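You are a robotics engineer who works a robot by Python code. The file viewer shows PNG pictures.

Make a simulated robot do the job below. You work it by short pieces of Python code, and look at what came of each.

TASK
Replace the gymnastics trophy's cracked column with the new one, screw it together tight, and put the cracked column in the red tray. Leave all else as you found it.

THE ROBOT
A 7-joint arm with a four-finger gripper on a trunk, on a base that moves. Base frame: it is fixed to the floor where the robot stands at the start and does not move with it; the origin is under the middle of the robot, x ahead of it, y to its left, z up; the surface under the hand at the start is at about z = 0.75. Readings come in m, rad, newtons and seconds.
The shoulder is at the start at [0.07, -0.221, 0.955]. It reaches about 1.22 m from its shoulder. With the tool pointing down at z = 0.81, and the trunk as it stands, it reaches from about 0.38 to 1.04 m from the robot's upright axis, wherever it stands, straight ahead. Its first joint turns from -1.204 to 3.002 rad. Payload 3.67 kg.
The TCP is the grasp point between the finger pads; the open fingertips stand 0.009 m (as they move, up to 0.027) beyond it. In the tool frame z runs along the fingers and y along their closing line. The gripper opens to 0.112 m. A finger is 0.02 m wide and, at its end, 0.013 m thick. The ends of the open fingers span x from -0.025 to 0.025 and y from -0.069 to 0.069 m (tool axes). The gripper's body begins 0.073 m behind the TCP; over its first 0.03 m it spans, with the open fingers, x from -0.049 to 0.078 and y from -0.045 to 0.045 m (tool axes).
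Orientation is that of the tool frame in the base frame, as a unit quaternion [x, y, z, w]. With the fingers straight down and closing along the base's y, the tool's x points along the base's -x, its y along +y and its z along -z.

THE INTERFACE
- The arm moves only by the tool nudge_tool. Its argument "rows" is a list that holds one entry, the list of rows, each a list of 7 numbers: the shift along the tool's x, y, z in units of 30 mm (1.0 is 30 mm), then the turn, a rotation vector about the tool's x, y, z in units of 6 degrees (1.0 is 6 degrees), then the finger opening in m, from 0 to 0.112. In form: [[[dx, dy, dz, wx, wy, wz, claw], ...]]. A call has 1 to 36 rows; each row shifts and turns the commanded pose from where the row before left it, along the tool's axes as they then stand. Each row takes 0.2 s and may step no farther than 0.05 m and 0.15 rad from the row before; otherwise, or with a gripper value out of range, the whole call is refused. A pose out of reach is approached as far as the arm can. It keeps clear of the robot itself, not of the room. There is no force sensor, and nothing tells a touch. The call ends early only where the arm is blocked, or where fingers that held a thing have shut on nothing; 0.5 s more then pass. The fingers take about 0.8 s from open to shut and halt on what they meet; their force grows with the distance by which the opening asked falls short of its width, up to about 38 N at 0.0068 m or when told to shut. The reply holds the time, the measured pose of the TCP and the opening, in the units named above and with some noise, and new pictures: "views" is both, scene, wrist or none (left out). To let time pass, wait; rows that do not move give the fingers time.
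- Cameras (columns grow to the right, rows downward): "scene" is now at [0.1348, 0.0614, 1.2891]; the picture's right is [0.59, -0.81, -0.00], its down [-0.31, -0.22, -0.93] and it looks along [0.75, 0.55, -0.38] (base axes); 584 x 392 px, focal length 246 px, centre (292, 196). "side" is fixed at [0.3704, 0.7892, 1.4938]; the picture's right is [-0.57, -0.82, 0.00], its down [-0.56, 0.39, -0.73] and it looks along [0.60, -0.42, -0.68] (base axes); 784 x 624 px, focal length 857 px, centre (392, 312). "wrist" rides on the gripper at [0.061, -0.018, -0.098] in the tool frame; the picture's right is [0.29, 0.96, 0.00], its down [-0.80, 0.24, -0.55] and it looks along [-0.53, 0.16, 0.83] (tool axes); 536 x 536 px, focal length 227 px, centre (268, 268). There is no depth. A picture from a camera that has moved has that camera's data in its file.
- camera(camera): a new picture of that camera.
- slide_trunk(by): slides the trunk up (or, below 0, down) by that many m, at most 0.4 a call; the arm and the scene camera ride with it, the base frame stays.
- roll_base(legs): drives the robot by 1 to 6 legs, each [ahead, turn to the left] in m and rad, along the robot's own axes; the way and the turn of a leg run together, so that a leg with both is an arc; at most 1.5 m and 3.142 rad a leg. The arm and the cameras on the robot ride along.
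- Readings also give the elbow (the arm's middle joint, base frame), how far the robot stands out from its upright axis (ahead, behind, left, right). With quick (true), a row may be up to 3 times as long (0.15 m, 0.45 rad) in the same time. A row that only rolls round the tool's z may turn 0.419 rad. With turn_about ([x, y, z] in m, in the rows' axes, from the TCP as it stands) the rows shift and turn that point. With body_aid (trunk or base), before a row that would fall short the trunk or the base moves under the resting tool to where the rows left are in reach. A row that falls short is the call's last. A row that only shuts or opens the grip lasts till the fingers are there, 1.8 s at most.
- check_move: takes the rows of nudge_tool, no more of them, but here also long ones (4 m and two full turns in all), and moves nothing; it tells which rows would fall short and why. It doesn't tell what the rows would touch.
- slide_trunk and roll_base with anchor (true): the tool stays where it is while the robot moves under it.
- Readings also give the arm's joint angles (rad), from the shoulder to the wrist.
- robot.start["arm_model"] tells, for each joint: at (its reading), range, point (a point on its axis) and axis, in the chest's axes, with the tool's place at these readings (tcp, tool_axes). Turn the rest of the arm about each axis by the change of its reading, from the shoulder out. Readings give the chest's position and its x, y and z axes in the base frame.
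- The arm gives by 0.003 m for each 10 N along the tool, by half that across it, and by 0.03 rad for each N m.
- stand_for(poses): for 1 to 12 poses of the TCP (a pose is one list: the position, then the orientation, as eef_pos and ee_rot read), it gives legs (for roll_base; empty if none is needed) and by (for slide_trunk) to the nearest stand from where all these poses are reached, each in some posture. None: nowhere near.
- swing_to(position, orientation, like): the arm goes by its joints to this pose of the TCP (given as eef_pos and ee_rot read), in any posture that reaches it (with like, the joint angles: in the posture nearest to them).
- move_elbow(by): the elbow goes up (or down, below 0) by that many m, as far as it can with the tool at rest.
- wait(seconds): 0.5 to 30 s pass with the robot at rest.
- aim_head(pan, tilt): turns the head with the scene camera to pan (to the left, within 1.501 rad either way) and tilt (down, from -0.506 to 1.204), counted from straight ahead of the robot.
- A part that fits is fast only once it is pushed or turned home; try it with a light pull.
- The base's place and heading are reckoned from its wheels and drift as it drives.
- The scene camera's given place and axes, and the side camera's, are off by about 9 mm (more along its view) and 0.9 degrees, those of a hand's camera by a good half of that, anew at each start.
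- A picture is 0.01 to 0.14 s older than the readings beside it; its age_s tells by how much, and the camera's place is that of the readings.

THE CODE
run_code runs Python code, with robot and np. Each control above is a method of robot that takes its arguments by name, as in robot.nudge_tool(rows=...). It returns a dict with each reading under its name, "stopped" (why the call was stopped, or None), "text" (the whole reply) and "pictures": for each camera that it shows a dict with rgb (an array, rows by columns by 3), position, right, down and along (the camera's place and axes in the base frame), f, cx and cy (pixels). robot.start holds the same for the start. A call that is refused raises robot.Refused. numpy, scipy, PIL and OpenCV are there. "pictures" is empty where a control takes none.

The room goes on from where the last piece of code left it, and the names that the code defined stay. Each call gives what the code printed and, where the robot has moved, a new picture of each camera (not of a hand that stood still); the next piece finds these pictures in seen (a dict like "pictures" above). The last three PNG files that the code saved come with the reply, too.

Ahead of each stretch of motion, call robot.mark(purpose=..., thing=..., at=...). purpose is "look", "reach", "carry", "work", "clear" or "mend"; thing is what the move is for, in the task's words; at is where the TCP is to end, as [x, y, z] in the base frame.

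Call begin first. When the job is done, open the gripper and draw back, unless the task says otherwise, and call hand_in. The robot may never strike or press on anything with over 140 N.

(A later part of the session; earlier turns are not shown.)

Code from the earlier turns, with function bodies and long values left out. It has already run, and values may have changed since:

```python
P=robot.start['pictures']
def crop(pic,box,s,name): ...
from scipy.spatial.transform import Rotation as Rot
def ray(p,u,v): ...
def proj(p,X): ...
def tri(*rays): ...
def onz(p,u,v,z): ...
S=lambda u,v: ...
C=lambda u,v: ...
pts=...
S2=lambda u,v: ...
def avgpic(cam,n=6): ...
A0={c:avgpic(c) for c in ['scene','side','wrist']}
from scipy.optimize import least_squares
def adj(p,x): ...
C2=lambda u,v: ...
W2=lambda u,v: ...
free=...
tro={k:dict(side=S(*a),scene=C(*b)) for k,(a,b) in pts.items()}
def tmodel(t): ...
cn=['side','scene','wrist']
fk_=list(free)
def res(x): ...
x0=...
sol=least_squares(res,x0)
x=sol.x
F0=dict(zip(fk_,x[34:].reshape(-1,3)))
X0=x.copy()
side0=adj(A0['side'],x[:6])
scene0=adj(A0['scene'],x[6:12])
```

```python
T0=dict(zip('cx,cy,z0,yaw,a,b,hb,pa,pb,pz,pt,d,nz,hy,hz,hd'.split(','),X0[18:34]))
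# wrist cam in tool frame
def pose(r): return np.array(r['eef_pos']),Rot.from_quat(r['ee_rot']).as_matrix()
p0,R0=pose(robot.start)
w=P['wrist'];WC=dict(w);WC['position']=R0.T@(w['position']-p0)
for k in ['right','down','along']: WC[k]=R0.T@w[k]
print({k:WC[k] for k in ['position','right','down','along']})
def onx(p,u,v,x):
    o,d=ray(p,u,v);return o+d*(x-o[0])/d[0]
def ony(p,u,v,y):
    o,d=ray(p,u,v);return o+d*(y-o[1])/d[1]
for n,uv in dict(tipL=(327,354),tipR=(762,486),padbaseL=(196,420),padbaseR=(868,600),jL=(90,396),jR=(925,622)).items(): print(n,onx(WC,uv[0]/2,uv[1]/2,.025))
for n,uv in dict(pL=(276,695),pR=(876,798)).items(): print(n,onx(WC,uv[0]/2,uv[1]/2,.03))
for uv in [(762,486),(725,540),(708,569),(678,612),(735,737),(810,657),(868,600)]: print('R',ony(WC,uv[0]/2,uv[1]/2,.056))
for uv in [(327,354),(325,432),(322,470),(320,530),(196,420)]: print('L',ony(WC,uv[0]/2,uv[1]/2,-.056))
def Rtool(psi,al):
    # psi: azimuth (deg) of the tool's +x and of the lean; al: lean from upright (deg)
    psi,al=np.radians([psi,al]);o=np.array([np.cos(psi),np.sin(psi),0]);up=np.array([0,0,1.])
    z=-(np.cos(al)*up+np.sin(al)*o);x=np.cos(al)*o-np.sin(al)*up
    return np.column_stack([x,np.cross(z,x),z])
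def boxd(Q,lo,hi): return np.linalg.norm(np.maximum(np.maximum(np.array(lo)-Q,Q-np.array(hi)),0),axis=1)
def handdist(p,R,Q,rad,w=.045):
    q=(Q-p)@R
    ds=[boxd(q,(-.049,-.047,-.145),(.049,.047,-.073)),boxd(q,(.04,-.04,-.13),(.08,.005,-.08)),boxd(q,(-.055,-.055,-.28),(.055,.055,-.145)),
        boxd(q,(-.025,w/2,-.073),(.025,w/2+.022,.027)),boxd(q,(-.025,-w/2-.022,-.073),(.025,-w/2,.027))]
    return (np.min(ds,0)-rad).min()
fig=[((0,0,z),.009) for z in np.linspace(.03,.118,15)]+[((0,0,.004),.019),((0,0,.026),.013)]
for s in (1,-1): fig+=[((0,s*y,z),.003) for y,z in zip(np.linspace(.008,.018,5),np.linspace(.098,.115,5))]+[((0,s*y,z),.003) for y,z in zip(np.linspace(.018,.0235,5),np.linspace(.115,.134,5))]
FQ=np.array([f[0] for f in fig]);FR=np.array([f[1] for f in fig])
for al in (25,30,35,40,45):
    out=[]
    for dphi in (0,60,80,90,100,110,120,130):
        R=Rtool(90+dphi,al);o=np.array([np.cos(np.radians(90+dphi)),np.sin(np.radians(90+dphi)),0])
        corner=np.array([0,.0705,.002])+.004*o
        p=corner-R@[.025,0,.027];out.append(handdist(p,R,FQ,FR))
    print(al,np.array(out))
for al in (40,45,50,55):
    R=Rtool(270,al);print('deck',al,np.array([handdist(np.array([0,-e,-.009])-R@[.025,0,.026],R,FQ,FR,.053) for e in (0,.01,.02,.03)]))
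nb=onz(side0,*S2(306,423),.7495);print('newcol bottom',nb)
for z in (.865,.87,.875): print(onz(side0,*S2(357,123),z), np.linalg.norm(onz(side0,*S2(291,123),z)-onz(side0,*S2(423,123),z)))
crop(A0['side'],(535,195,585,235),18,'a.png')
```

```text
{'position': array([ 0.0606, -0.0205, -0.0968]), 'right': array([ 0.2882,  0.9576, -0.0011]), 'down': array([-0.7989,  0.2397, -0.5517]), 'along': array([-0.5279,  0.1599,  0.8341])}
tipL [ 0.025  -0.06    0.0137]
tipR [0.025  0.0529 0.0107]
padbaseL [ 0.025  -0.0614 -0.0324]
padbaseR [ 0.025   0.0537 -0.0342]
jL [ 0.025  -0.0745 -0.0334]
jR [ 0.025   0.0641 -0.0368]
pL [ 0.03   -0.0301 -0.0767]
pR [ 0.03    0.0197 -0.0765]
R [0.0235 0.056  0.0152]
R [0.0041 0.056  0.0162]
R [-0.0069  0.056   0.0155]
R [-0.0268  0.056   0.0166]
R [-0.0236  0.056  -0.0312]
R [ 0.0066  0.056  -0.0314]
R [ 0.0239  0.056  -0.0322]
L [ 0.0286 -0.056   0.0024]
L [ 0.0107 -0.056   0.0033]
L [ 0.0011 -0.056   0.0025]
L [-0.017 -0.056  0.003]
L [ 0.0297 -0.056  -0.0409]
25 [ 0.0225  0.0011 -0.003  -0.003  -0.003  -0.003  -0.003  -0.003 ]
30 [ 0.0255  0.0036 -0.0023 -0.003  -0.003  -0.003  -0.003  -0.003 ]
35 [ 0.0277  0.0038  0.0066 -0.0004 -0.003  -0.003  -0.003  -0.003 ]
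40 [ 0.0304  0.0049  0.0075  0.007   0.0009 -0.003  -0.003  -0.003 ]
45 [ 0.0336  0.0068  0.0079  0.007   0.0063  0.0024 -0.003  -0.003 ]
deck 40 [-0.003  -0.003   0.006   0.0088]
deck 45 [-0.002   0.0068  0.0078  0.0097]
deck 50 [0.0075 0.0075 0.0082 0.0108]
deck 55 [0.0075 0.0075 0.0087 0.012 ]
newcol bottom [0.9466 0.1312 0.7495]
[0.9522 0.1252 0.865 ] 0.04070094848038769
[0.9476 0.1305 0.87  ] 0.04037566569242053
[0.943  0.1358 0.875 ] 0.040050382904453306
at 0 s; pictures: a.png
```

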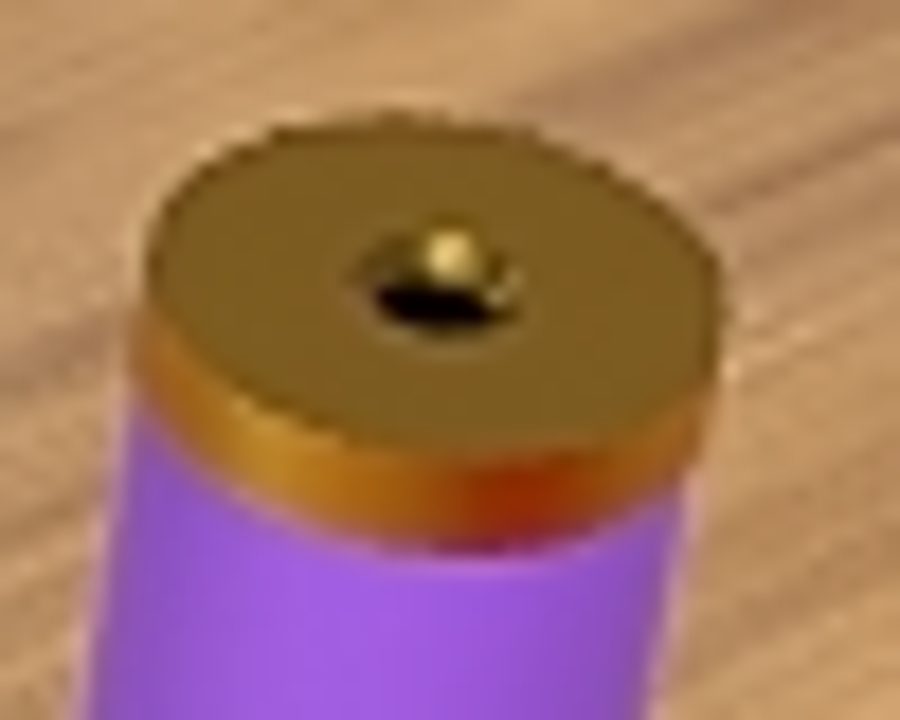

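```python
AM=robot.start['arm_model'];JA=np.array(AM['at']);JP=np.array(AM['point']);JX=np.array(AM['axis']);JR=np.array(AM['range'])
def fk(q):
    R=np.eye(3);t=np.zeros(3);ax=[];pt=[]
    for i in range(7):
        ax.append(R@JX[i]);pt.append(R@JP[i]+t)
        Ri=Rot.from_rotvec(JX[i]*(q[i]-JA[i])).as_matrix()
        t=t+R@(JP[i]-Ri@JP[i]);R=R@Ri
    p=R@AM['tcp']+t;Rt=R@np.array(AM['tool_axes']).T
    J=np.array([np.r_[np.cross(a,p-c),a] for a,c in zip(ax,pt)]).T
    return p,Rt,J,np.array(pt)
def ik(q,p,R,n=20):
    q=q.copy()
    for i in range(n):
        pp,RR,J,_=fk(q);e=np.r_[p-pp,Rot.from_matrix(R@RR.T).as_rotvec()]
        if np.linalg.norm(e)<1e-4:break
        q+=J.T@np.linalg.solve(J@J.T+1e-4*np.eye(6),e)
    return q
def row(pa,Ra,pb,Rb,w): return list(Ra.T@(pb-pa)/.03)+list(np.degrees(Rot.from_matrix(Ra.T@Rb).as_rotvec())/6)+[float(w)]
def nutpose(c,psi,al=42,out=.002,up=.0025):
    R=Rtool(psi,al);o=np.array([np.cos(np.radians(psi)),np.sin(np.radians(psi)),0])
    return np.array(c)+out*o+[0,0,up]-R@[.025,0,.027],R
NL=np.array([.8315,.5753,.9055]);NR=np.array([.8315,.4343,.9055])
def virt(b,p,R):
    Rb=Rot.from_euler('z',b[2]).as_matrix();return Rb.T@(p-[b[0],b[1],b[3]]),Rb.T@R
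seq=[nutpose(NL+[0,0,.05],180)]+[nutpose(NL,a) for a in (180,135,90,60,45,30,15,0,60,120,180)]+[nutpose(NR,a) for a in (180,225,270,300,315,330,345,360)]
for b in [(0.05,0.45,0.5,0),(0.1,0.6,0.2,0),(0.15,0.7,0,0),(0.15,0.7,0,0.15),(0.03,0.3,1.4,0)]:
    pa,Ra=p0,R0;rows=[]
    for p,R in seq:
        pv,Rv=virt(b,p,R);rows.append(row(pa,Ra,pv,Rv,.05));pa,Ra=pv,Rv
    try:
        r=robot.check_move(rows=[rows]);print(b,r['text'])
    except Exception as e: print(b,e)
```

```text
(0.05, 0.45, 0.5, 0) every row is in reach
(0.1, 0.6, 0.2, 0) would fall short: row 9 (row 9: the arm would meet the robot's body; short by 0.001 m and 0.087 rad; another posture of the arm reaches the last pose; with body_aid the robot looks for a place from which the rows are in reach)
(0.15, 0.7, 0, 0) would fall short: row 9 (row 9: the arm would meet the robot's body; short by 0.001 m and 0.087 rad; another posture of the arm reaches the last pose; with body_aid the robot looks for a place from which the rows are in reach)
(0.15, 0.7, 0, 0.15) every row is in reach
(0.03, 0.3, 1.4, 0) would fall short: row 1, 2, 3, 4, 5, 6, 7, 8, 9, 10, 11, 12, 13, 14, 15, 16, 17, 18, 19, 20 (row 1: joint 1, 6 at its end (1 is at the shoulder); short by 0.261 m and 0.471 rad; another posture of the arm reaches the last pose; with body_aid the robot looks for a place from which the rows are in reach)
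at 0 s; pictures: scene, wrist, side
```

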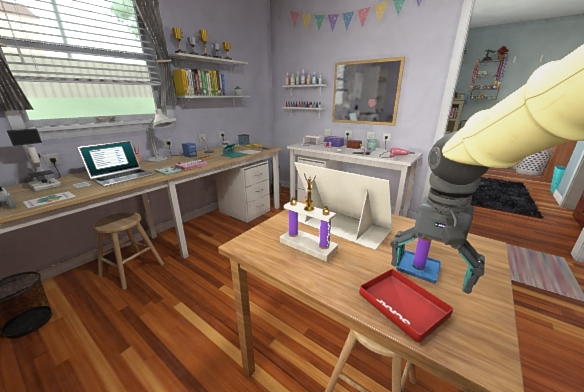

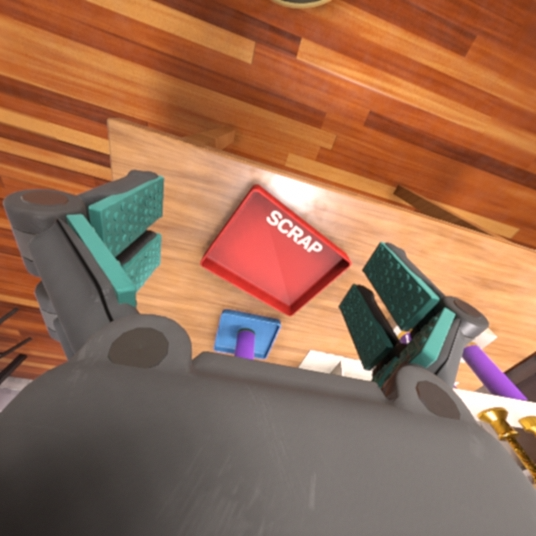

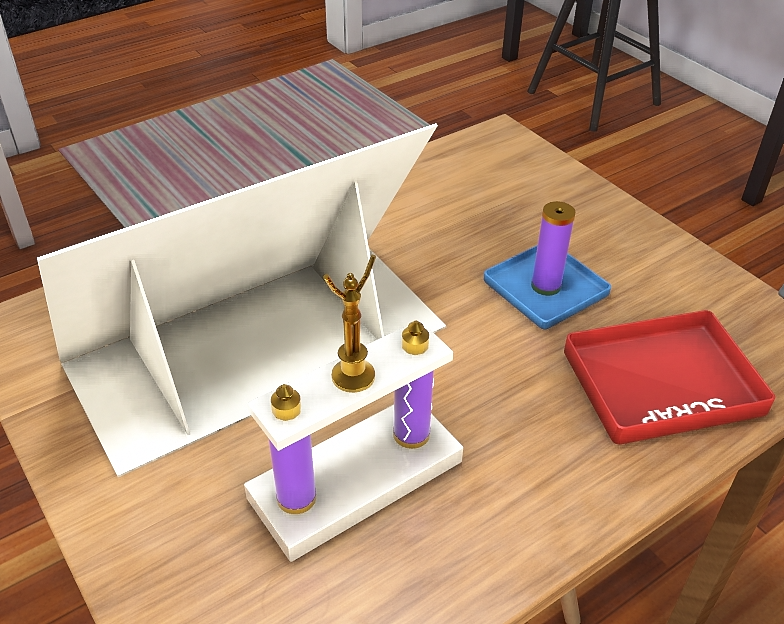

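```python
def interp(pa,Ra,pb,Rb,n):
    rv=Rot.from_matrix(Ra.T@Rb).as_rotvec()
    return [(pa+(pb-pa)*s,Ra@Rot.from_rotvec(rv*s).as_matrix()) for s in np.linspace(0,1,n+1)[1:]]
names=['L%d'%a for a in (180,135,90,45,20,0,45,90,135,180)]+['R%d'%a for a in (180,225,270,315,360,315,270)]+['col','colup','tray','new']
seq=[nutpose(NL,a) for a in (180,135,90,45,20,0,45,90,135,180)]+[nutpose(NR,a) for a in (180,225,270,315,360,315,270)]+[(NR+[0,0,-.03],Rtool(270,0)),(NR+[0,0,.13],Rtool(270,0)),(np.array([.745,.13,.85]),Rtool(270,0)),(np.array([.947,.13,.85]),Rtool(270,0))]
for b in [(0.12,0.2,0.9,.15),(0.1,0.3,0.6,.15),(0.1,0.45,0.3,.15)]:
    print(b);pa,Ra=p0,R0;q=JA.copy();rows=[]
    for n,(p,R) in zip(names,seq):
        pv,Rv=virt(b,p,R);rows.append(row(pa,Ra,pv,Rv,.05))
        for pp,RR in interp(pa,Ra,pv,Rv,10): q=ik(q,pp-[0,0,.955],RR)
        pa,Ra=pv,Rv;print(' ',n,q.round(2))
    print(robot.check_move(rows=[rows])['text'])
```

```text
(0.12, 0.2, 0.9, 0.15)
  L180 [ 2.47 -0.51 -0.35  2.07 -0.17 -0.07  1.22]
  L135 [ 2.28 -0.61 -0.53  1.79  0.09 -0.76  1.63]
  L90 [ 2.11 -0.49 -0.68  1.49  0.26 -1.37  2.1 ]
  L45 [ 2.04 -0.32 -0.76  1.36  0.55 -1.74  2.62]
  L20 [ 2.04 -0.26 -0.78  1.39  0.77 -1.8   2.93]
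  L0 [ 2.06 -0.23 -0.8   1.47  0.96 -1.79  3.16]
  L45 [ 2.03 -0.32 -0.76  1.36  0.55 -1.74  2.62]
  L90 [ 2.1  -0.49 -0.69  1.49  0.26 -1.37  2.09]
  L135 [ 2.27 -0.62 -0.54  1.79  0.1  -0.76  1.62]
  L180 [ 2.47 -0.51 -0.35  2.07 -0.13 -0.07  1.18]
  R180 [ 2.52 -0.42 -0.45  2.32 -0.2   0.18  1.11]
  R225 [ 2.59 -0.1  -0.51  2.38 -0.8   0.64  0.71]
  R270 [ 2.61  0.16 -0.58  2.19 -1.65  0.85  0.61]
  R315 [ 2.49  0.2  -0.56  1.91 -2.24  1.2   0.46]
  R360 [ 2.38  0.17 -0.46  1.69 -2.69  1.43  0.15]
  R315 [ 2.49  0.2  -0.56  1.91 -2.24  1.2   0.46]
  R270 [ 2.61  0.17 -0.57  2.19 -1.65  0.84  0.61]
  col [ 2.29 -0.3  -0.68  2.04 -2.09  0.81  1.27]
  colup [ 2.46 -0.4  -0.81  1.99 -2.28  1.06  1.39]
  tray [ 2.56  0.19 -0.87  2.45 -2.04  0.36  0.55]
  new [ 2.3   0.22 -0.95  1.98 -2.2   0.7   0.82]
every row is in reach
(0.1, 0.3, 0.6, 0.15)
  L180 [ 2.56 -0.59 -0.15  2.06 -0.17 -0.01  1.12]
  L135 [ 2.39 -0.76 -0.36  1.78  0.1  -0.7   1.55]
  L90 [ 2.17 -0.66 -0.56  1.47  0.23 -1.33  2.04]
  L45 [ 2.06 -0.49 -0.64  1.31  0.5  -1.73  2.58]
  L20 [ 2.06 -0.42 -0.67  1.32  0.71 -1.81  2.89]
  L0 [ 2.08 -0.39 -0.68  1.39  0.9  -1.81  3.13]
  L45 [ 2.06 -0.49 -0.65  1.31  0.5  -1.73  2.57]
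  L90 [ 2.17 -0.67 -0.56  1.47  0.24 -1.33  2.03]
  L135 [ 2.38 -0.77 -0.37  1.78  0.12 -0.7   1.54]
  L180 [ 2.56 -0.59 -0.15  2.06 -0.13 -0.01  1.08]
  R180 [ 2.58 -0.46 -0.27  2.28 -0.22  0.22  0.99]
  R225 [ 2.62 -0.07 -0.3   2.3  -0.88  0.57  0.62]
  R270 [ 2.58  0.16 -0.34  2.1  -1.84  0.79  0.69]
  R315 [ 2.44  0.16 -0.32  1.81 -2.39  1.2   0.53]
  R360 [ 2.34  0.1  -0.22  1.59 -2.82  1.46  0.19]
  R315 [ 2.45  0.16 -0.32  1.81 -2.39  1.2   0.53]
  R270 [ 2.59  0.17 -0.33  2.1  -1.85  0.78  0.69]
  col [ 2.35 -0.38 -0.5   1.97 -2.19  0.78  1.26]
  colup [ 2.53 -0.45 -0.6   1.92 -2.34  1.04  1.36]
  tray [ 2.52  0.11 -0.69  2.33 -2.23  0.4   0.67]
  new [ 2.27  0.11 -0.76  1.84 -2.33  0.72  0.89]
would fall short: row 6, 7, 18 (row 6: the arm would meet the robot's body; short by 0.0 m and 0.279 rad; another posture of the arm reaches the last pose; with body_aid the robot looks for a place from which the rows are in reach)
(0.1, 0.45, 0.3, 0.15)
  L180 [ 2.67 -0.59  0.01  2.13 -0.2   0.13  0.97]
  L135 [ 2.57 -0.86 -0.16  1.88  0.13 -0.54  1.4 ]
  L90 [ 2.3  -0.83 -0.43  1.57  0.23 -1.2   1.9 ]
  L45 [ 2.14 -0.66 -0.55  1.37  0.44 -1.65  2.44]
  L20 [ 2.11 -0.58 -0.59  1.35  0.63 -1.78  2.75]
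  L0 [ 2.11 -0.54 -0.61  1.4   0.81 -1.81  2.99]
  L45 [ 2.14 -0.66 -0.55  1.37  0.44 -1.65  2.44]
  L90 [ 2.3  -0.84 -0.43  1.57  0.24 -1.2   1.9 ]
  L135 [ 2.56 -0.87 -0.17  1.88  0.16 -0.54  1.37]
  L180 [ 2.67 -0.58  0.02  2.13 -0.15  0.13  0.92]
  R180 [ 2.63 -0.41 -0.15  2.29 -0.28  0.33  0.81]
  R225 [ 2.64  0.07 -0.14  2.25 -1.08  0.48  0.52]
  R270 [ 2.55  0.19 -0.18  2.01 -2.09  0.81  0.75]
  R315 [ 2.41  0.15 -0.14  1.72 -2.58  1.24  0.54]
  R360 [ 2.31  0.06 -0.04  1.54 -3.    1.49  0.17]
  R315 [ 2.41  0.15 -0.14  1.72 -2.58  1.24  0.55]
  R270 [ 2.55  0.2  -0.18  2.01 -2.1   0.8   0.76]
  col [ 2.41 -0.39 -0.34  1.95 -2.31  0.72  1.17]
  colup [ 2.61 -0.45 -0.42  1.9  -2.43  0.99  1.25]
  tray [ 2.48  0.1  -0.58  2.18 -2.44  0.44  0.7 ]
  new [ 2.23  0.07 -0.62  1.67 -2.49  0.76  0.9 ]
would fall short: row 6, 7, 18 (row 6: the arm would meet the robot's body; short by 0.001 m and 0.367 rad; another posture of the arm reaches the last pose; with body_aid the robot looks for a place from which the rows are in reach)
at 0 s; pictures: scene, wrist, side
```

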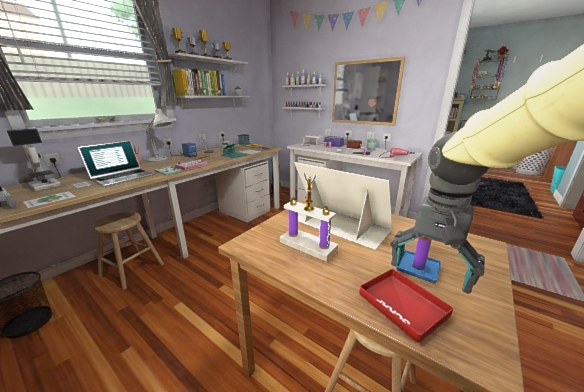

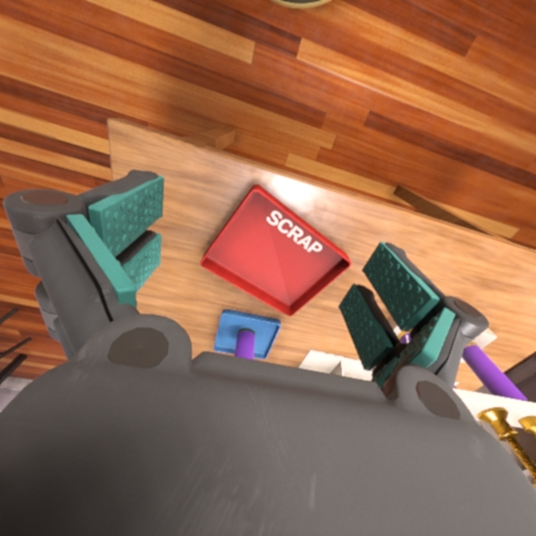

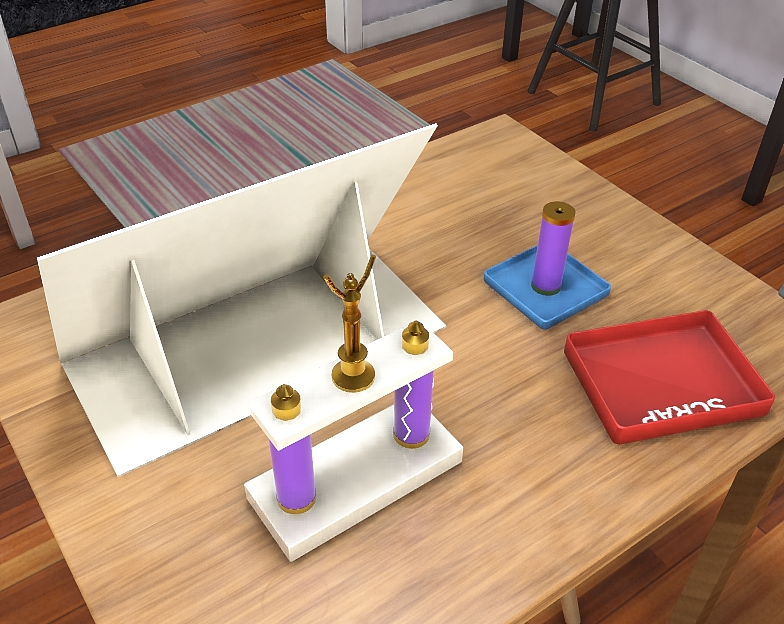

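```python
def ik2(q,p,R):
    q=q.copy();mid=JR.mean(1);h=(JR[:,1]-JR[:,0])/2
    for i in range(4):
        J=fk(q)[2];u=(q-mid)/h;g=-(u**7)/h
        q+=(np.eye(7)-np.linalg.pinv(J)@J)@g*.15
        q=ik(q,p,R)
    return q
La=(180,135,90,45,20,0,45,90,135,180);Ra_=(180,225,270,315,360,315,270,225,180,270)
names=['R%d'%a for a in Ra_[:-1]]+['L%d'%a for a in La]+['deck','col','colup','tray','new']
seq=[nutpose(NR,a) for a in Ra_[:-1]]+[nutpose(NL,a) for a in La]+[nutpose((NL+NR)/2,270,50),(NR+[0,0,-.03],Rtool(270,0)),(NR+[0,0,.13],Rtool(270,0)),(np.array([.76,.13,.85]),Rtool(270,0)),(np.array([.947,.13,.85]),Rtool(270,0))]
for b in [(0.09,0.18,1.1,.2),(0.09,0.18,1.1,.3),(0.11,0.22,1.1,.3),(0.08,0.25,1.25,.3),(0.12,0.3,0.8,.3),(0.15,0.4,0.6,.3)]:
    pa,Ra=p0,R0;q=JA.copy();rows=[];Q=[]
    for n,(p,R) in zip(names,seq):
        pv,Rv=virt(b,p,R);rows.append(row(pa,Ra,pv,Rv,.05))
        for pp,RR in interp(pa,Ra,pv,Rv,8): q=ik2(q,pp-[0,0,.955],RR)
        pa,Ra=pv,Rv;Q.append(q)
    Q=np.array(Q);print(b,robot.check_move(rows=[rows])['text']);print(' min',Q.min(0).round(2),'max',Q.max(0).round(2));print(' j6',Q[:,5].round(1));print(' j5',Q[:,4].round(1))
```

```text
(0.09, 0.18, 1.1, 0.2) would fall short: row 19 (row 19: the arm would meet the robot's body; short by 0.001 m and 0.384 rad; another posture of the arm reaches the last pose; with body_aid the robot looks for a place from which the rows are in reach)
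 min [ 1.96 -0.39 -1.12  1.37 -2.45 -1.75 -0.13] max [ 2.41  0.4  -0.45  2.36  0.96  1.53  3.11]
 j6 [ 0.3  0.8  1.1  1.4  1.5  1.4  1.2  0.9  0.3  0.  -0.7 -1.3 -1.6 -1.7
 -1.7 -1.7 -1.3 -0.7  0.1  1.4  1.   1.   0.5  0.8]
 j5 [-0.3 -0.8 -1.5 -2.  -2.4 -2.  -1.5 -0.8 -0.1  0.1 -0.   0.   0.4  0.7
  1.   0.6  0.1 -0.4 -0.9 -1.3 -1.8 -2.2 -1.8 -2. ]
(0.09, 0.18, 1.1, 0.3) would fall short: row 19 (row 19: the arm would meet the robot's body; short by 0.0 m and 0.384 rad; another posture of the arm reaches the last pose; with body_aid the robot looks for a place from which the rows are in reach)
 min [ 1.82 -0.48 -0.99  1.33 -2.31 -1.67 -0.22] max [ 2.24  0.47 -0.49  2.31  1.03  1.57  3.08]
 j6 [ 0.4  1.   1.2  1.4  1.5  1.4  1.1  0.9  0.5  0.2 -0.6 -1.2 -1.5 -1.6
 -1.7 -1.6 -1.2 -0.6  0.2  1.6  1.   1.   0.6  0.8]
 j5 [-0.1 -0.6 -1.3 -1.9 -2.3 -1.9 -1.3 -0.6  0.2  0.5  0.4  0.2  0.5  0.8
  1.   0.7  0.3 -0.3 -0.6 -1.1 -1.6 -2.  -1.4 -1.8]
(0.11, 0.22, 1.1, 0.3) would fall short: row 19 (row 19: the arm would meet the robot's body; short by 0.001 m and 0.506 rad; another posture of the arm reaches the last pose; with body_aid the robot looks for a place from which the rows are in reach)
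 min [ 1.83 -0.52 -1.03  1.47 -2.3  -1.62 -0.31] max [ 2.25  0.5  -0.44  2.39  1.01  1.62  3.  ]
 j6 [ 0.5  1.1  1.3  1.4  1.5  1.4  1.2  1.   0.6  0.3 -0.5 -1.1 -1.4 -1.6
 -1.6 -1.5 -1.1 -0.5  0.3  1.6  1.   0.9  0.7  0.8]
 j5 [-0.1 -0.6 -1.3 -1.9 -2.3 -1.9 -1.3 -0.6  0.2  0.6  0.5  0.2  0.5  0.8
  1.   0.6  0.2 -0.3 -0.5 -1.1 -1.6 -1.9 -1.3 -1.7]
(0.08, 0.25, 1.25, 0.3) would fall short: row 1 (row 1: joint 4 at its end (1 is at the shoulder); short by 0.341 m and 0.593 rad; another posture of the arm reaches the last pose; with body_aid the robot looks for a place from which the rows are in reach)
 min [ 1.7  -0.32 -1.31  1.52 -2.3  -1.66 -0.42] max [ 2.26  0.65 -0.62  2.38  1.01  1.69  2.88]
 j6 [ 0.7  1.3  1.5  1.5  1.5  1.5  1.3  1.1  0.6  0.4 -0.4 -1.1 -1.5 -1.6
 -1.7 -1.5 -1.  -0.4  0.4  1.7  1.1  1.2  1.   1.1]
 j5 [-0.2 -0.7 -1.3 -1.9 -2.3 -1.9 -1.4 -0.7  0.   0.2  0.6  0.5  0.7  0.8
  1.   0.7  0.4  0.1 -0.2 -1.2 -1.5 -1.8 -1.3 -1.6]
(0.12, 0.3, 0.8, 0.3) every row is in reach
 min [ 1.82 -0.39 -0.72  1.46 -2.45 -0.46 -1.3 ] max [2.62 1.2  0.86 2.37 2.6  1.68 1.04]
 j6 [ 0.6  0.9  1.   1.2  1.4  1.3  1.   0.9  0.6  0.4  0.9  1.3  1.5  1.4
  1.3  1.7  1.7  1.4  1.1 -0.1 -0.2 -0.5  0.1 -0.3]
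 j5 [-0.  -0.6 -1.4 -2.  -2.4 -2.  -1.4 -0.6  0.3  0.8  2.   2.4  2.6  2.6
  2.5  2.3  1.9  1.5  1.  -0.4 -0.2 -0.2 -0.5 -0.4]
(0.15, 0.4, 0.6, 0.3) every row is in reach
 min [ 1.84 -0.38 -0.66  1.59 -2.53 -0.45 -1.21] max [2.64 1.18 0.86 2.43 2.56 1.64 1.01]
 j6 [ 0.7  0.9  1.   1.2  1.3  1.2  1.   0.9  0.7  0.6  0.9  1.3  1.4  1.4
  1.3  1.6  1.6  1.4  1.1 -0.1 -0.2 -0.4  0.1 -0.4]
 j5 [ 0.  -0.7 -1.5 -2.1 -2.5 -2.1 -1.5 -0.7  0.3  0.8  1.8  2.2  2.5  2.6
  2.5  2.2  1.9  1.5  0.9 -0.6 -0.4 -0.4 -0.7 -0.7]
at 0 s; pictures: scene, wrist, side
```

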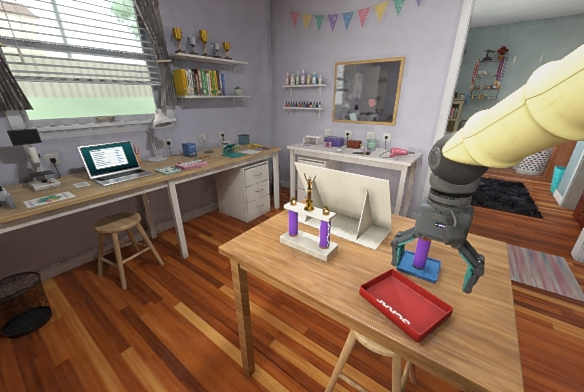

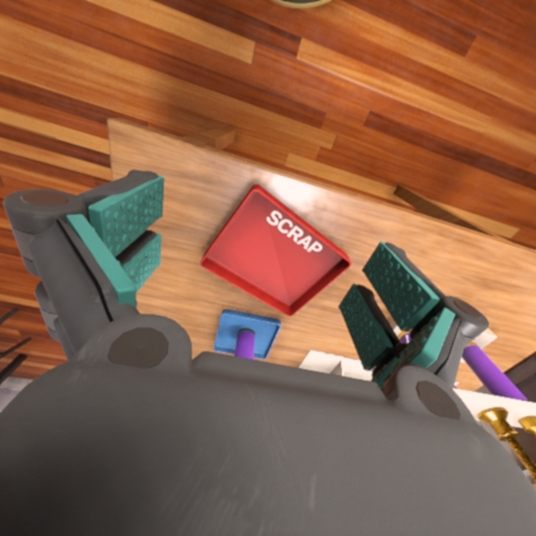

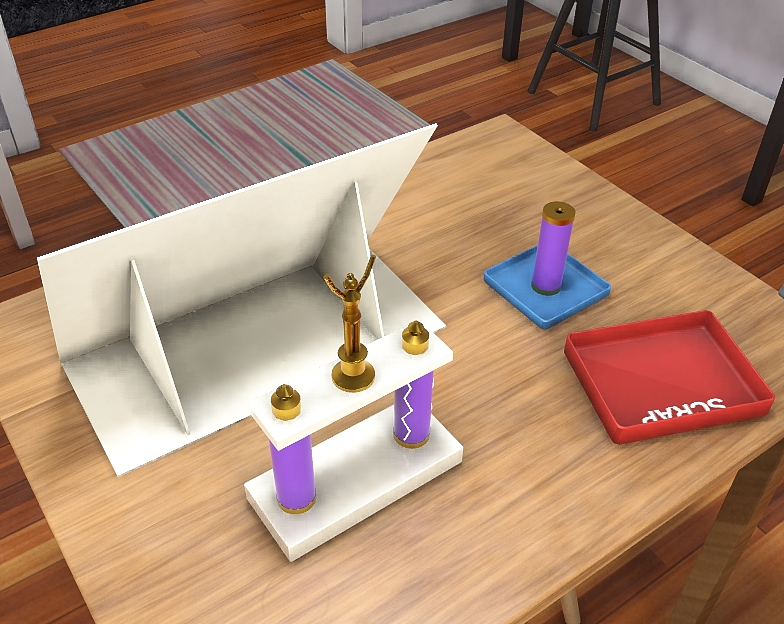

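```python
La=(180,135,90,45,20,0,20,45,90,135,180);Ra_=(180,225,270,315,360,315,270)
names=['L%d'%a for a in La]+['R%d'%a for a in Ra_]+['deck','col','colup','tray','new']
seq=[nutpose(NL,a) for a in La]+[nutpose(NR,a) for a in Ra_]+[nutpose((NL+NR)/2,270,50),(NR+[0,0,-.03],Rtool(270,0)),(NR+[0,0,.13],Rtool(270,0)),(np.array([.76,.13,.85]),Rtool(270,0)),(np.array([.947,.13,.85]),Rtool(270,0))]
for b in [(0.115,0.453,.6,.3),(0.115,0.453,.6,.38),(0.15,0.55,.35,.3),(0.15,0.55,.35,.38)]:
    pa,Ra=p0,R0;q=JA.copy();rows=[];Q=[]
    for n,(p,R) in zip(names,seq):
        pv,Rv=virt(b,p,R);rows.append(row(pa,Ra,pv,Rv,.05))
        for pp,RR in interp(pa,Ra,pv,Rv,8): q=ik2(q,pp-[0,0,.955],RR)
        pa,Ra=pv,Rv;Q.append(q)
    Q=np.array(Q);print(b,robot.check_move(rows=[rows])['text']);print(' min',Q.min(0).round(2),'max',Q.max(0).round(2));print(' j6',Q[:,5].round(1));print(' j5',Q[:,4].round(1))
```

```text
(0.115, 0.453, 0.6, 0.3) would fall short: row 11 (row 11: the arm would meet the robot's body; short by 0.001 m and 0.768 rad; another posture of the arm reaches the last pose; with body_aid the robot looks for a place from which the rows are in reach)
 min [ 2.03 -0.78 -0.79  1.57 -2.86 -1.42 -0.2 ] max [2.75 1.14 0.14 2.41 0.7  1.27 2.98]
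 j6 [ 0.5 -0.3 -0.9 -1.3 -1.4 -1.4 -1.4 -1.3 -0.9 -0.5 -0.9 -1.1 -0.5  0.3
  1.   1.3  1.3  1.1  1.1  0.6  0.7  0.1  0.6]
 j5 [ 0.   0.4 -0.4  0.   0.4  0.7  0.5  0.2 -0.4 -1.2 -2.4 -2.6 -2.9 -2.6
 -2.6 -2.7 -2.2 -1.6 -1.6 -1.8 -2.2 -2.1 -2.1]
(0.115, 0.453, 0.6, 0.38) every row is in reach
 min [ 1.74 -0.47 -0.72  1.51 -1.96 -1.34 -2.35] max [2.53 1.54 0.84 2.33 2.52 1.59 0.87]
 j6 [ 0.6  0.6  1.1  1.3  1.4  1.3  1.5  1.6  1.5  1.3  1.1  1.1  0.6 -0.4
 -0.9 -1.3 -1.  -0.5 -0.3 -0.2 -0.5  0.2  0.6]
 j5 [ 0.2  1.7  2.2  2.5  2.5  2.5  2.3  2.1  1.8  1.3  0.7  0.4 -0.4 -1.
 -0.6 -0.8 -0.7 -1.2 -0.8 -1.2 -1.1 -1.4 -2. ]
(0.15, 0.55, 0.35, 0.3) every row is in reach
 min [ 1.86 -0.5  -0.54  1.62 -1.11 -1.43 -2.4 ] max [2.62 1.26 0.84 2.42 2.52 1.63 0.86]
 j6 [ 0.6  0.8  1.2  1.4  1.4  1.4  1.6  1.6  1.5  1.3  1.1  1.   0.4 -0.4
 -1.  -1.4 -1.1 -0.5 -0.4 -0.3 -0.6 -0.2 -0.6]
 j5 [ 0.1  1.6  2.1  2.5  2.5  2.5  2.3  2.2  1.8  1.4  0.7  0.4 -0.2 -0.5
 -0.5 -0.7 -0.6 -0.8 -0.7 -0.9 -0.8 -1.1 -0.9]
(0.15, 0.55, 0.35, 0.38) every row is in reach
 min [ 1.73 -0.45 -0.43  1.56 -1.4  -1.42 -2.36] max [2.46 1.32 0.85 2.35 2.46 1.57 0.84]
 j6 [ 0.7  0.9  1.2  1.4  1.4  1.3  1.5  1.6  1.5  1.3  1.1  1.   0.5 -0.5
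 -1.  -1.4 -1.  -0.5 -0.4 -0.2 -0.5 -0.1 -0.6]
 j5 [ 0.2  1.5  2.   2.4  2.5  2.5  2.3  2.1  1.8  1.3  0.6  0.3 -0.5 -0.9
 -0.7 -0.9 -0.7 -1.  -0.7 -1.2 -1.  -1.4 -1.1]
at 0 s; pictures: scene, wrist, side
```

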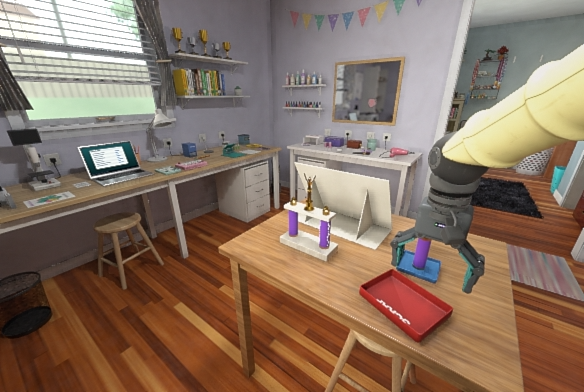

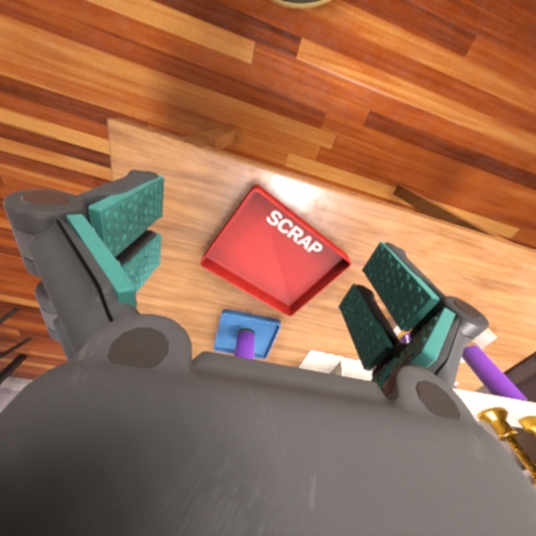

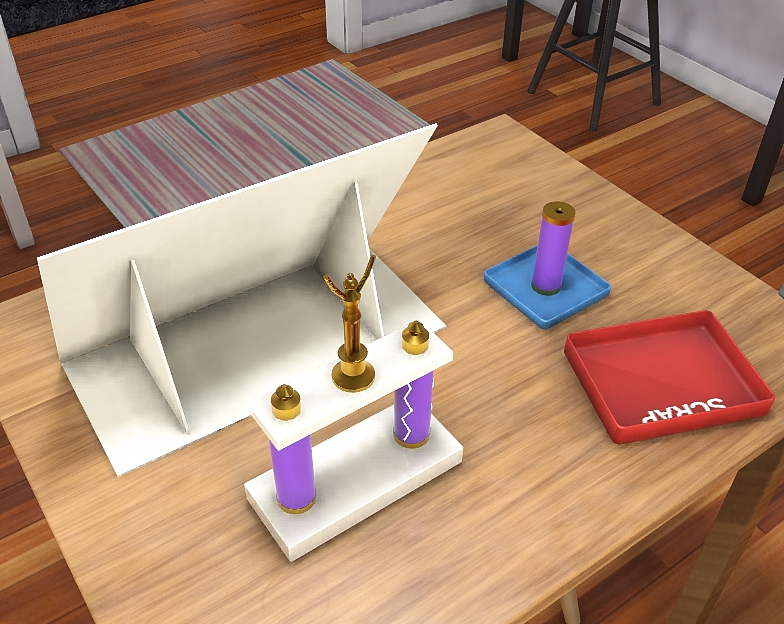

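```python
robot.mark(purpose='look',thing='floor on the way to the trophy',at=list(p0))
r=robot.aim_head(pan=1.4,tilt=1.0);print(r['text'])
```

```text
clock: 1.5
eef_pos: [0.6301, 0.086, 0.9741]
ee_rot: [0.0, 1.0, 0.0, 0.001]
gripper_width: 0.1121
joint angles: [2.772, -0.082, 0.559, 1.792, -0.152, -0.997, 0.634]
elbow: [0.287, -0.1578, 1.4266]
trunk travel left (down, up): [-0.403, 0.437]
robot x, y, heading: [-0.0005, -0.0014, 0.003]
stands out: [0.698, 0.28, 0.3, 0.3]
chest position: [-0.001, 0.0, 0.955]
chest axes: [[1.0, 0.0, -0.0001], [0.0, 1.0, 0.0001], [0.0001, -0.0001, 1.0]]
head pan, tilt: [1.401, 0.998]
at 2 s; pictures: scene, wrist, side
```

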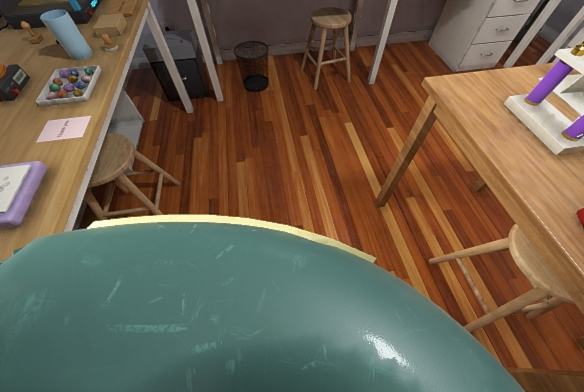

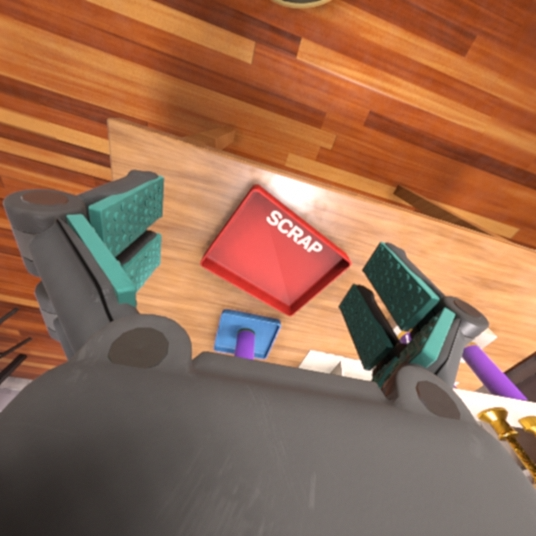

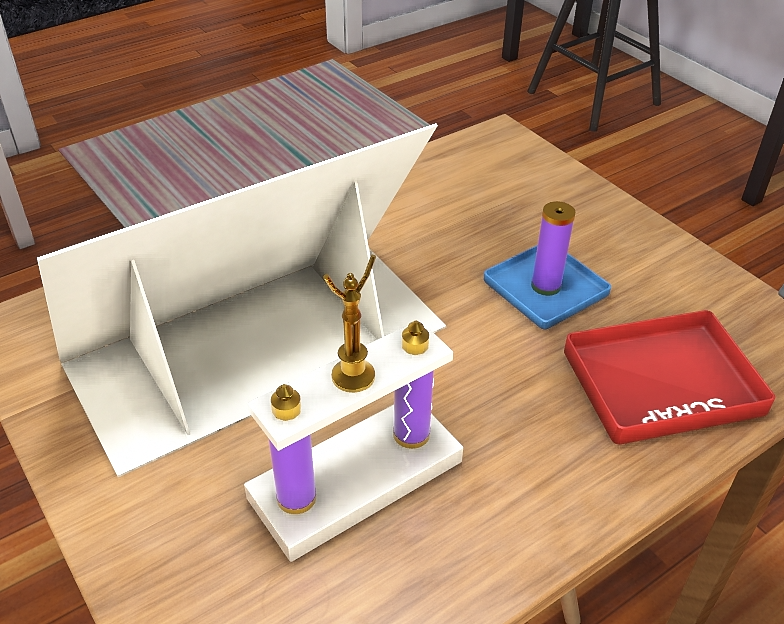

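```python
s=seen['scene'];print(s['position'])
print(onz(s,72,228,.75),onz(s,148,0,.75),onz(s,178,184,0),onz(s,163,218,0),onz(s,135,150,.46),onz(s,430,262,0),onz(s,380,203,0))
```

```text
[0.0632 0.0754 1.232 ]
[-0.3643  0.3809  0.75  ] [-0.3748  1.5976  0.75  ] [-0.4786  1.063   0.    ] [-0.5435  0.8356  0.    ] [-0.47    0.9072  0.46  ] [0.8201 0.3466 0.    ] [0.6959 0.7229 0.    ]
at 2 s; pictures: none, as the robot has not moved
```

```python
robot.mark(purpose='reach',thing='gymnastics trophy',at=[0.71,0.845,1.324])
r=robot.slide_trunk(by=0.35);print(r['stopped'],r['eef_pos'])
r=robot.roll_base(legs=[[0.08,1.6],[0.335,0],[0.21,-1.25]]);print(r['text'])
r=robot.aim_head(pan=-0.5,tilt=0.85);print(r['text'])
```

```text
None [0.63, 0.0866, 1.3222]
clock: 16.0
eef_pos: [0.715, 0.8277, 1.3225]
ee_rot: [-0.169, 0.986, 0.0, 0.0]
gripper_width: 0.1121
joint angles: [2.77, -0.082, 0.559, 1.792, -0.154, -0.995, 0.634]
elbow: [0.4713, 0.4813, 1.7735]
trunk travel left (down, up): [-0.753, 0.087]
robot x, y, heading: [0.1485, 0.5386, 0.341]
stands out: [0.699, 0.28, 0.3, 0.3]
chest position: [0.1485, 0.5377, 1.3047]
chest axes: [[0.9436, 0.331, -0.0003], [-0.331, 0.9436, 0.0004], [0.0004, -0.0003, 1.0]]
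head pan, tilt: [1.401, 0.998]
clock: 18.2
eef_pos: [0.7147, 0.828, 1.3225]
ee_rot: [-0.169, 0.986, 0.0, 0.0]
gripper_width: 0.1121
joint angles: [2.77, -0.082, 0.559, 1.792, -0.154, -0.995, 0.634]
elbow: [0.4713, 0.4813, 1.7735]
trunk travel left (down, up): [-0.753, 0.087]
robot x, y, heading: [0.1485, 0.5386, 0.341]
stands out: [0.699, 0.28, 0.3, 0.3]
chest position: [0.1482, 0.538, 1.3047]
chest axes: [[0.9436, 0.331, -0.0001], [-0.331, 0.9436, 0.0001], [0.0002, -0.0001, 1.0]]
head pan, tilt: [-0.497, 0.85]
at 18 s; pictures: scene, wrist, side
```

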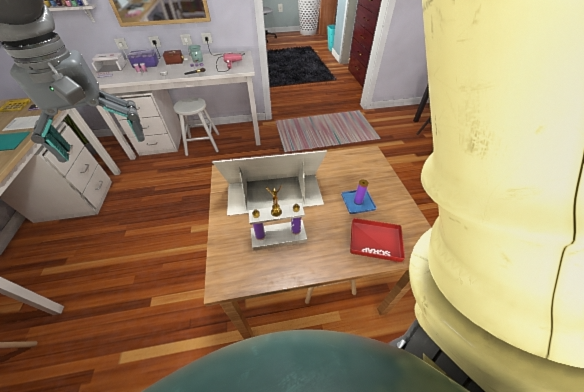

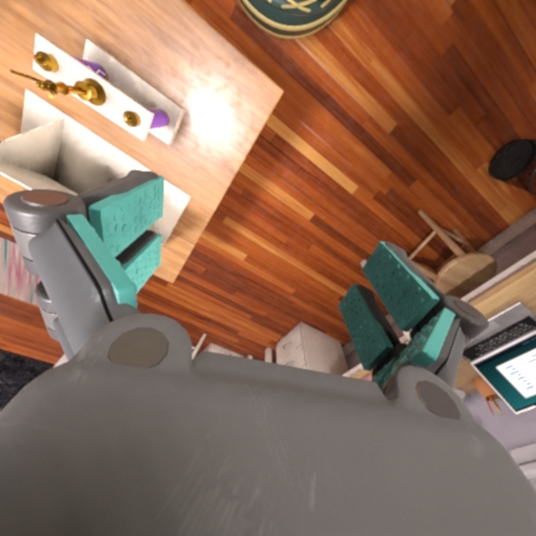

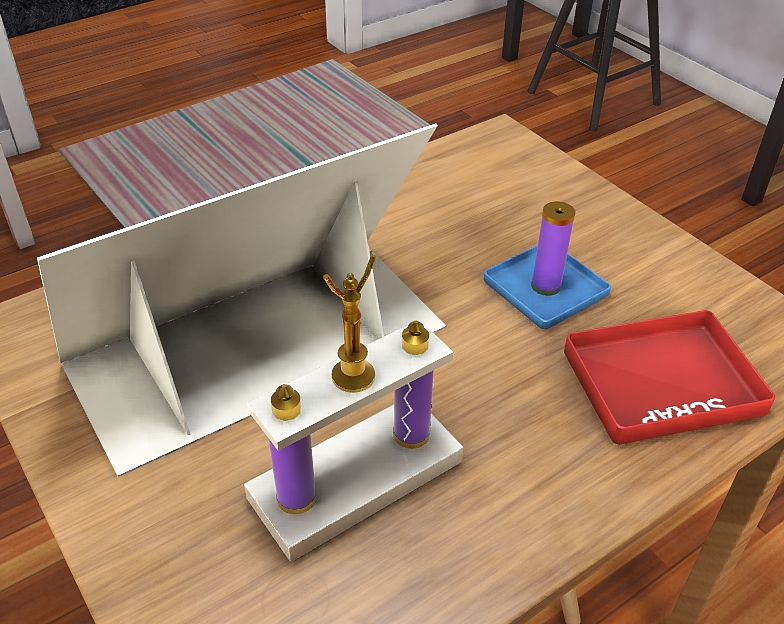

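```python
V={}
def snap(name,cams=('wrist','side'),n=4):
    d={};ps=[];qs=[]
    for c in cams:
        rs=[robot.camera(camera=c) for i in range(n)]
        p=dict(rs[-1]['pictures'][c]);p['rgb']=np.mean([q['pictures'][c]['rgb'] for q in rs],0);d[c]=p
        ps+=[q['eef_pos'] for q in rs if 'eef_pos' in q];qs+=[q['ee_rot'] for q in rs if 'ee_rot' in q]
    d['r']=rs[-1]
    if ps: d['p']=np.mean(ps,0);d['R']=Rot.from_quat(qs).mean().as_matrix();d['sp']=np.std(ps,0)
    V[name]=d;return d
d=snap('v1',('wrist','side','scene'));print(d['r']['text'],d.get('sp'));print(d['side']['position'],d['wrist']['position'],d['R'].T@(d['wrist']['position']-d['p']))
crop(d['wrist'],(0,20,200,160),6,'a.png');crop(d['scene'],(235,175,320,255),12,'b.png')
cTL=tri(ray(side0,38,258),ray(scene0,*C(275,97)))[0];cTR=tri(ray(side0,437,124),ray(scene0,*C(1032,241)))[0];cBL=onz(side0,60,361,.748);cBR=cBL+cTR-cTL
print(cTL,cTR,cBL,cBR)
def wcam(p,R,W=None):
    W=W or WC;q=dict(W);q['position']=p+R@W['position']
    for k in ['right','down','along']: q[k]=R@W[k]
    return q
for p,psi,al in [((1.14,.64,1.13),75,10),((1.14,.62,1.13),50,15),((1.13,.60,1.13),30,10),((1.10,.58,1.13),15,5)]:
    c=wcam(np.array(p),Rtool(psi,al));print(p,psi,al,c['position'],proj(c,[cTL,cTR,cBR,cBL]).round(0).tolist())
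```

```text
taken None
Traceback (most recent call last):
  File "code13", line 12, in <module>
    d=snap('v1',('wrist','side','scene'));print(d['r']['text'],d.get('sp'));print(d['side']['position'],d['wrist']['position'],d['R'].T@(d['wrist']['position']-d['p']))
                                                                                                                               ~^^^^^
KeyError: 'R'
at 18 s; pictures: none, as the robot has not moved
```

```python
last=r
print(r['eef_pos'],r['ee_rot'])
p1,R1=pose(last);w=V['v1']['wrist']
print(R1.T@(w['position']-p1),[R1.T@w[k] for k in ['right','down','along']]);print(V['v1']['side']['position'])
def axes(c): return Rot.from_matrix(np.column_stack([c['right'],c['down'],c['along']])).as_matrix()
def toolpose(w):
    R=axes(w)@axes(WC).T;return w['position']-R@WC['position'],R
def snap(name,cams=('wrist','side'),n=4):
    d={c:avgpic(c,n) for c in cams};d['r']=last
    if 'wrist' in d: d['p'],d['R']=toolpose(d['wrist'])
    V[name]=d;return d
print([robot.camera(camera='wrist')['pictures']['wrist']['position'] for i in range(3)])
d=snap('v1',('wrist','side','scene'))
crop(d['wrist'],(0,20,200,160),6,'a.png');crop(d['scene'],(235,175,320,255),12,'b.png')
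cTL=tri(ray(side0,38,258),ray(scene0,*C(275,97)))[0];cTR=tri(ray(side0,437,124),ray(scene0,*C(1032,241)))[0];cBL=onz(side0,60,361,.748);cBR=cBL+cTR-cTL
print(cTL,cTR,cBL,cBR)
def wcam(p,R,W=None):
    W=W or WC;q=dict(W);q['position']=p+R@W['position']
    for k in ['right','down','along']: q[k]=R@W[k]
    return q
for p,psi,al in [((1.14,.64,1.13),75,10),((1.14,.62,1.13),50,15),((1.13,.60,1.13),30,10),((1.10,.58,1.13),15,5)]:
    c=wcam(np.array(p),Rtool(psi,al));print(p,psi,al,c['position'],proj(c,[cTL,cTR,cBR,cBL]).round(0).tolist())
```

```text
[0.7147, 0.828, 1.3225] [-0.169, 0.986, 0.0, 0.0]
[ 0.0605 -0.0183 -0.0987] [array([ 0.2878,  0.9577, -0.0019]), array([-0.7973,  0.2385, -0.5543]), array([-0.5305,  0.1609,  0.8323])]
[0.3704 0.7892 1.4938]
[array([0.6637, 0.7906, 1.4212]), array([0.6637, 0.7906, 1.4212]), array([0.6637, 0.7906, 1.4212])]
[1.0167 0.7074 1.0154] [1.002  0.2843 1.0155] [1.1755 0.7023 0.748 ] [1.1608 0.2792 0.7481]
(1.14, 0.64, 1.13) 75 10 [1.14   0.7192 1.2148] [[102.0, 73.0], [197.0, 357.0], [279.0, 269.0], [305.0, 72.0]]
(1.14, 0.62, 1.13) 50 15 [1.178  0.6972 1.2078] [[93.0, 123.0], [278.0, 346.0], [340.0, 241.0], [290.0, 13.0]]
(1.13, 0.6, 1.13) 30 10 [1.186  0.656  1.2148] [[104.0, 176.0], [341.0, 355.0], [381.0, 226.0], [256.0, 31.0]]
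(1.1, 0.58, 1.13) 15 5 [1.1612 0.6176 1.2212] [[110.0, 193.0], [401.0, 345.0], [410.0, 197.0], [232.0, 41.0]]
at 18 s; pictures: a.png, b.png
```

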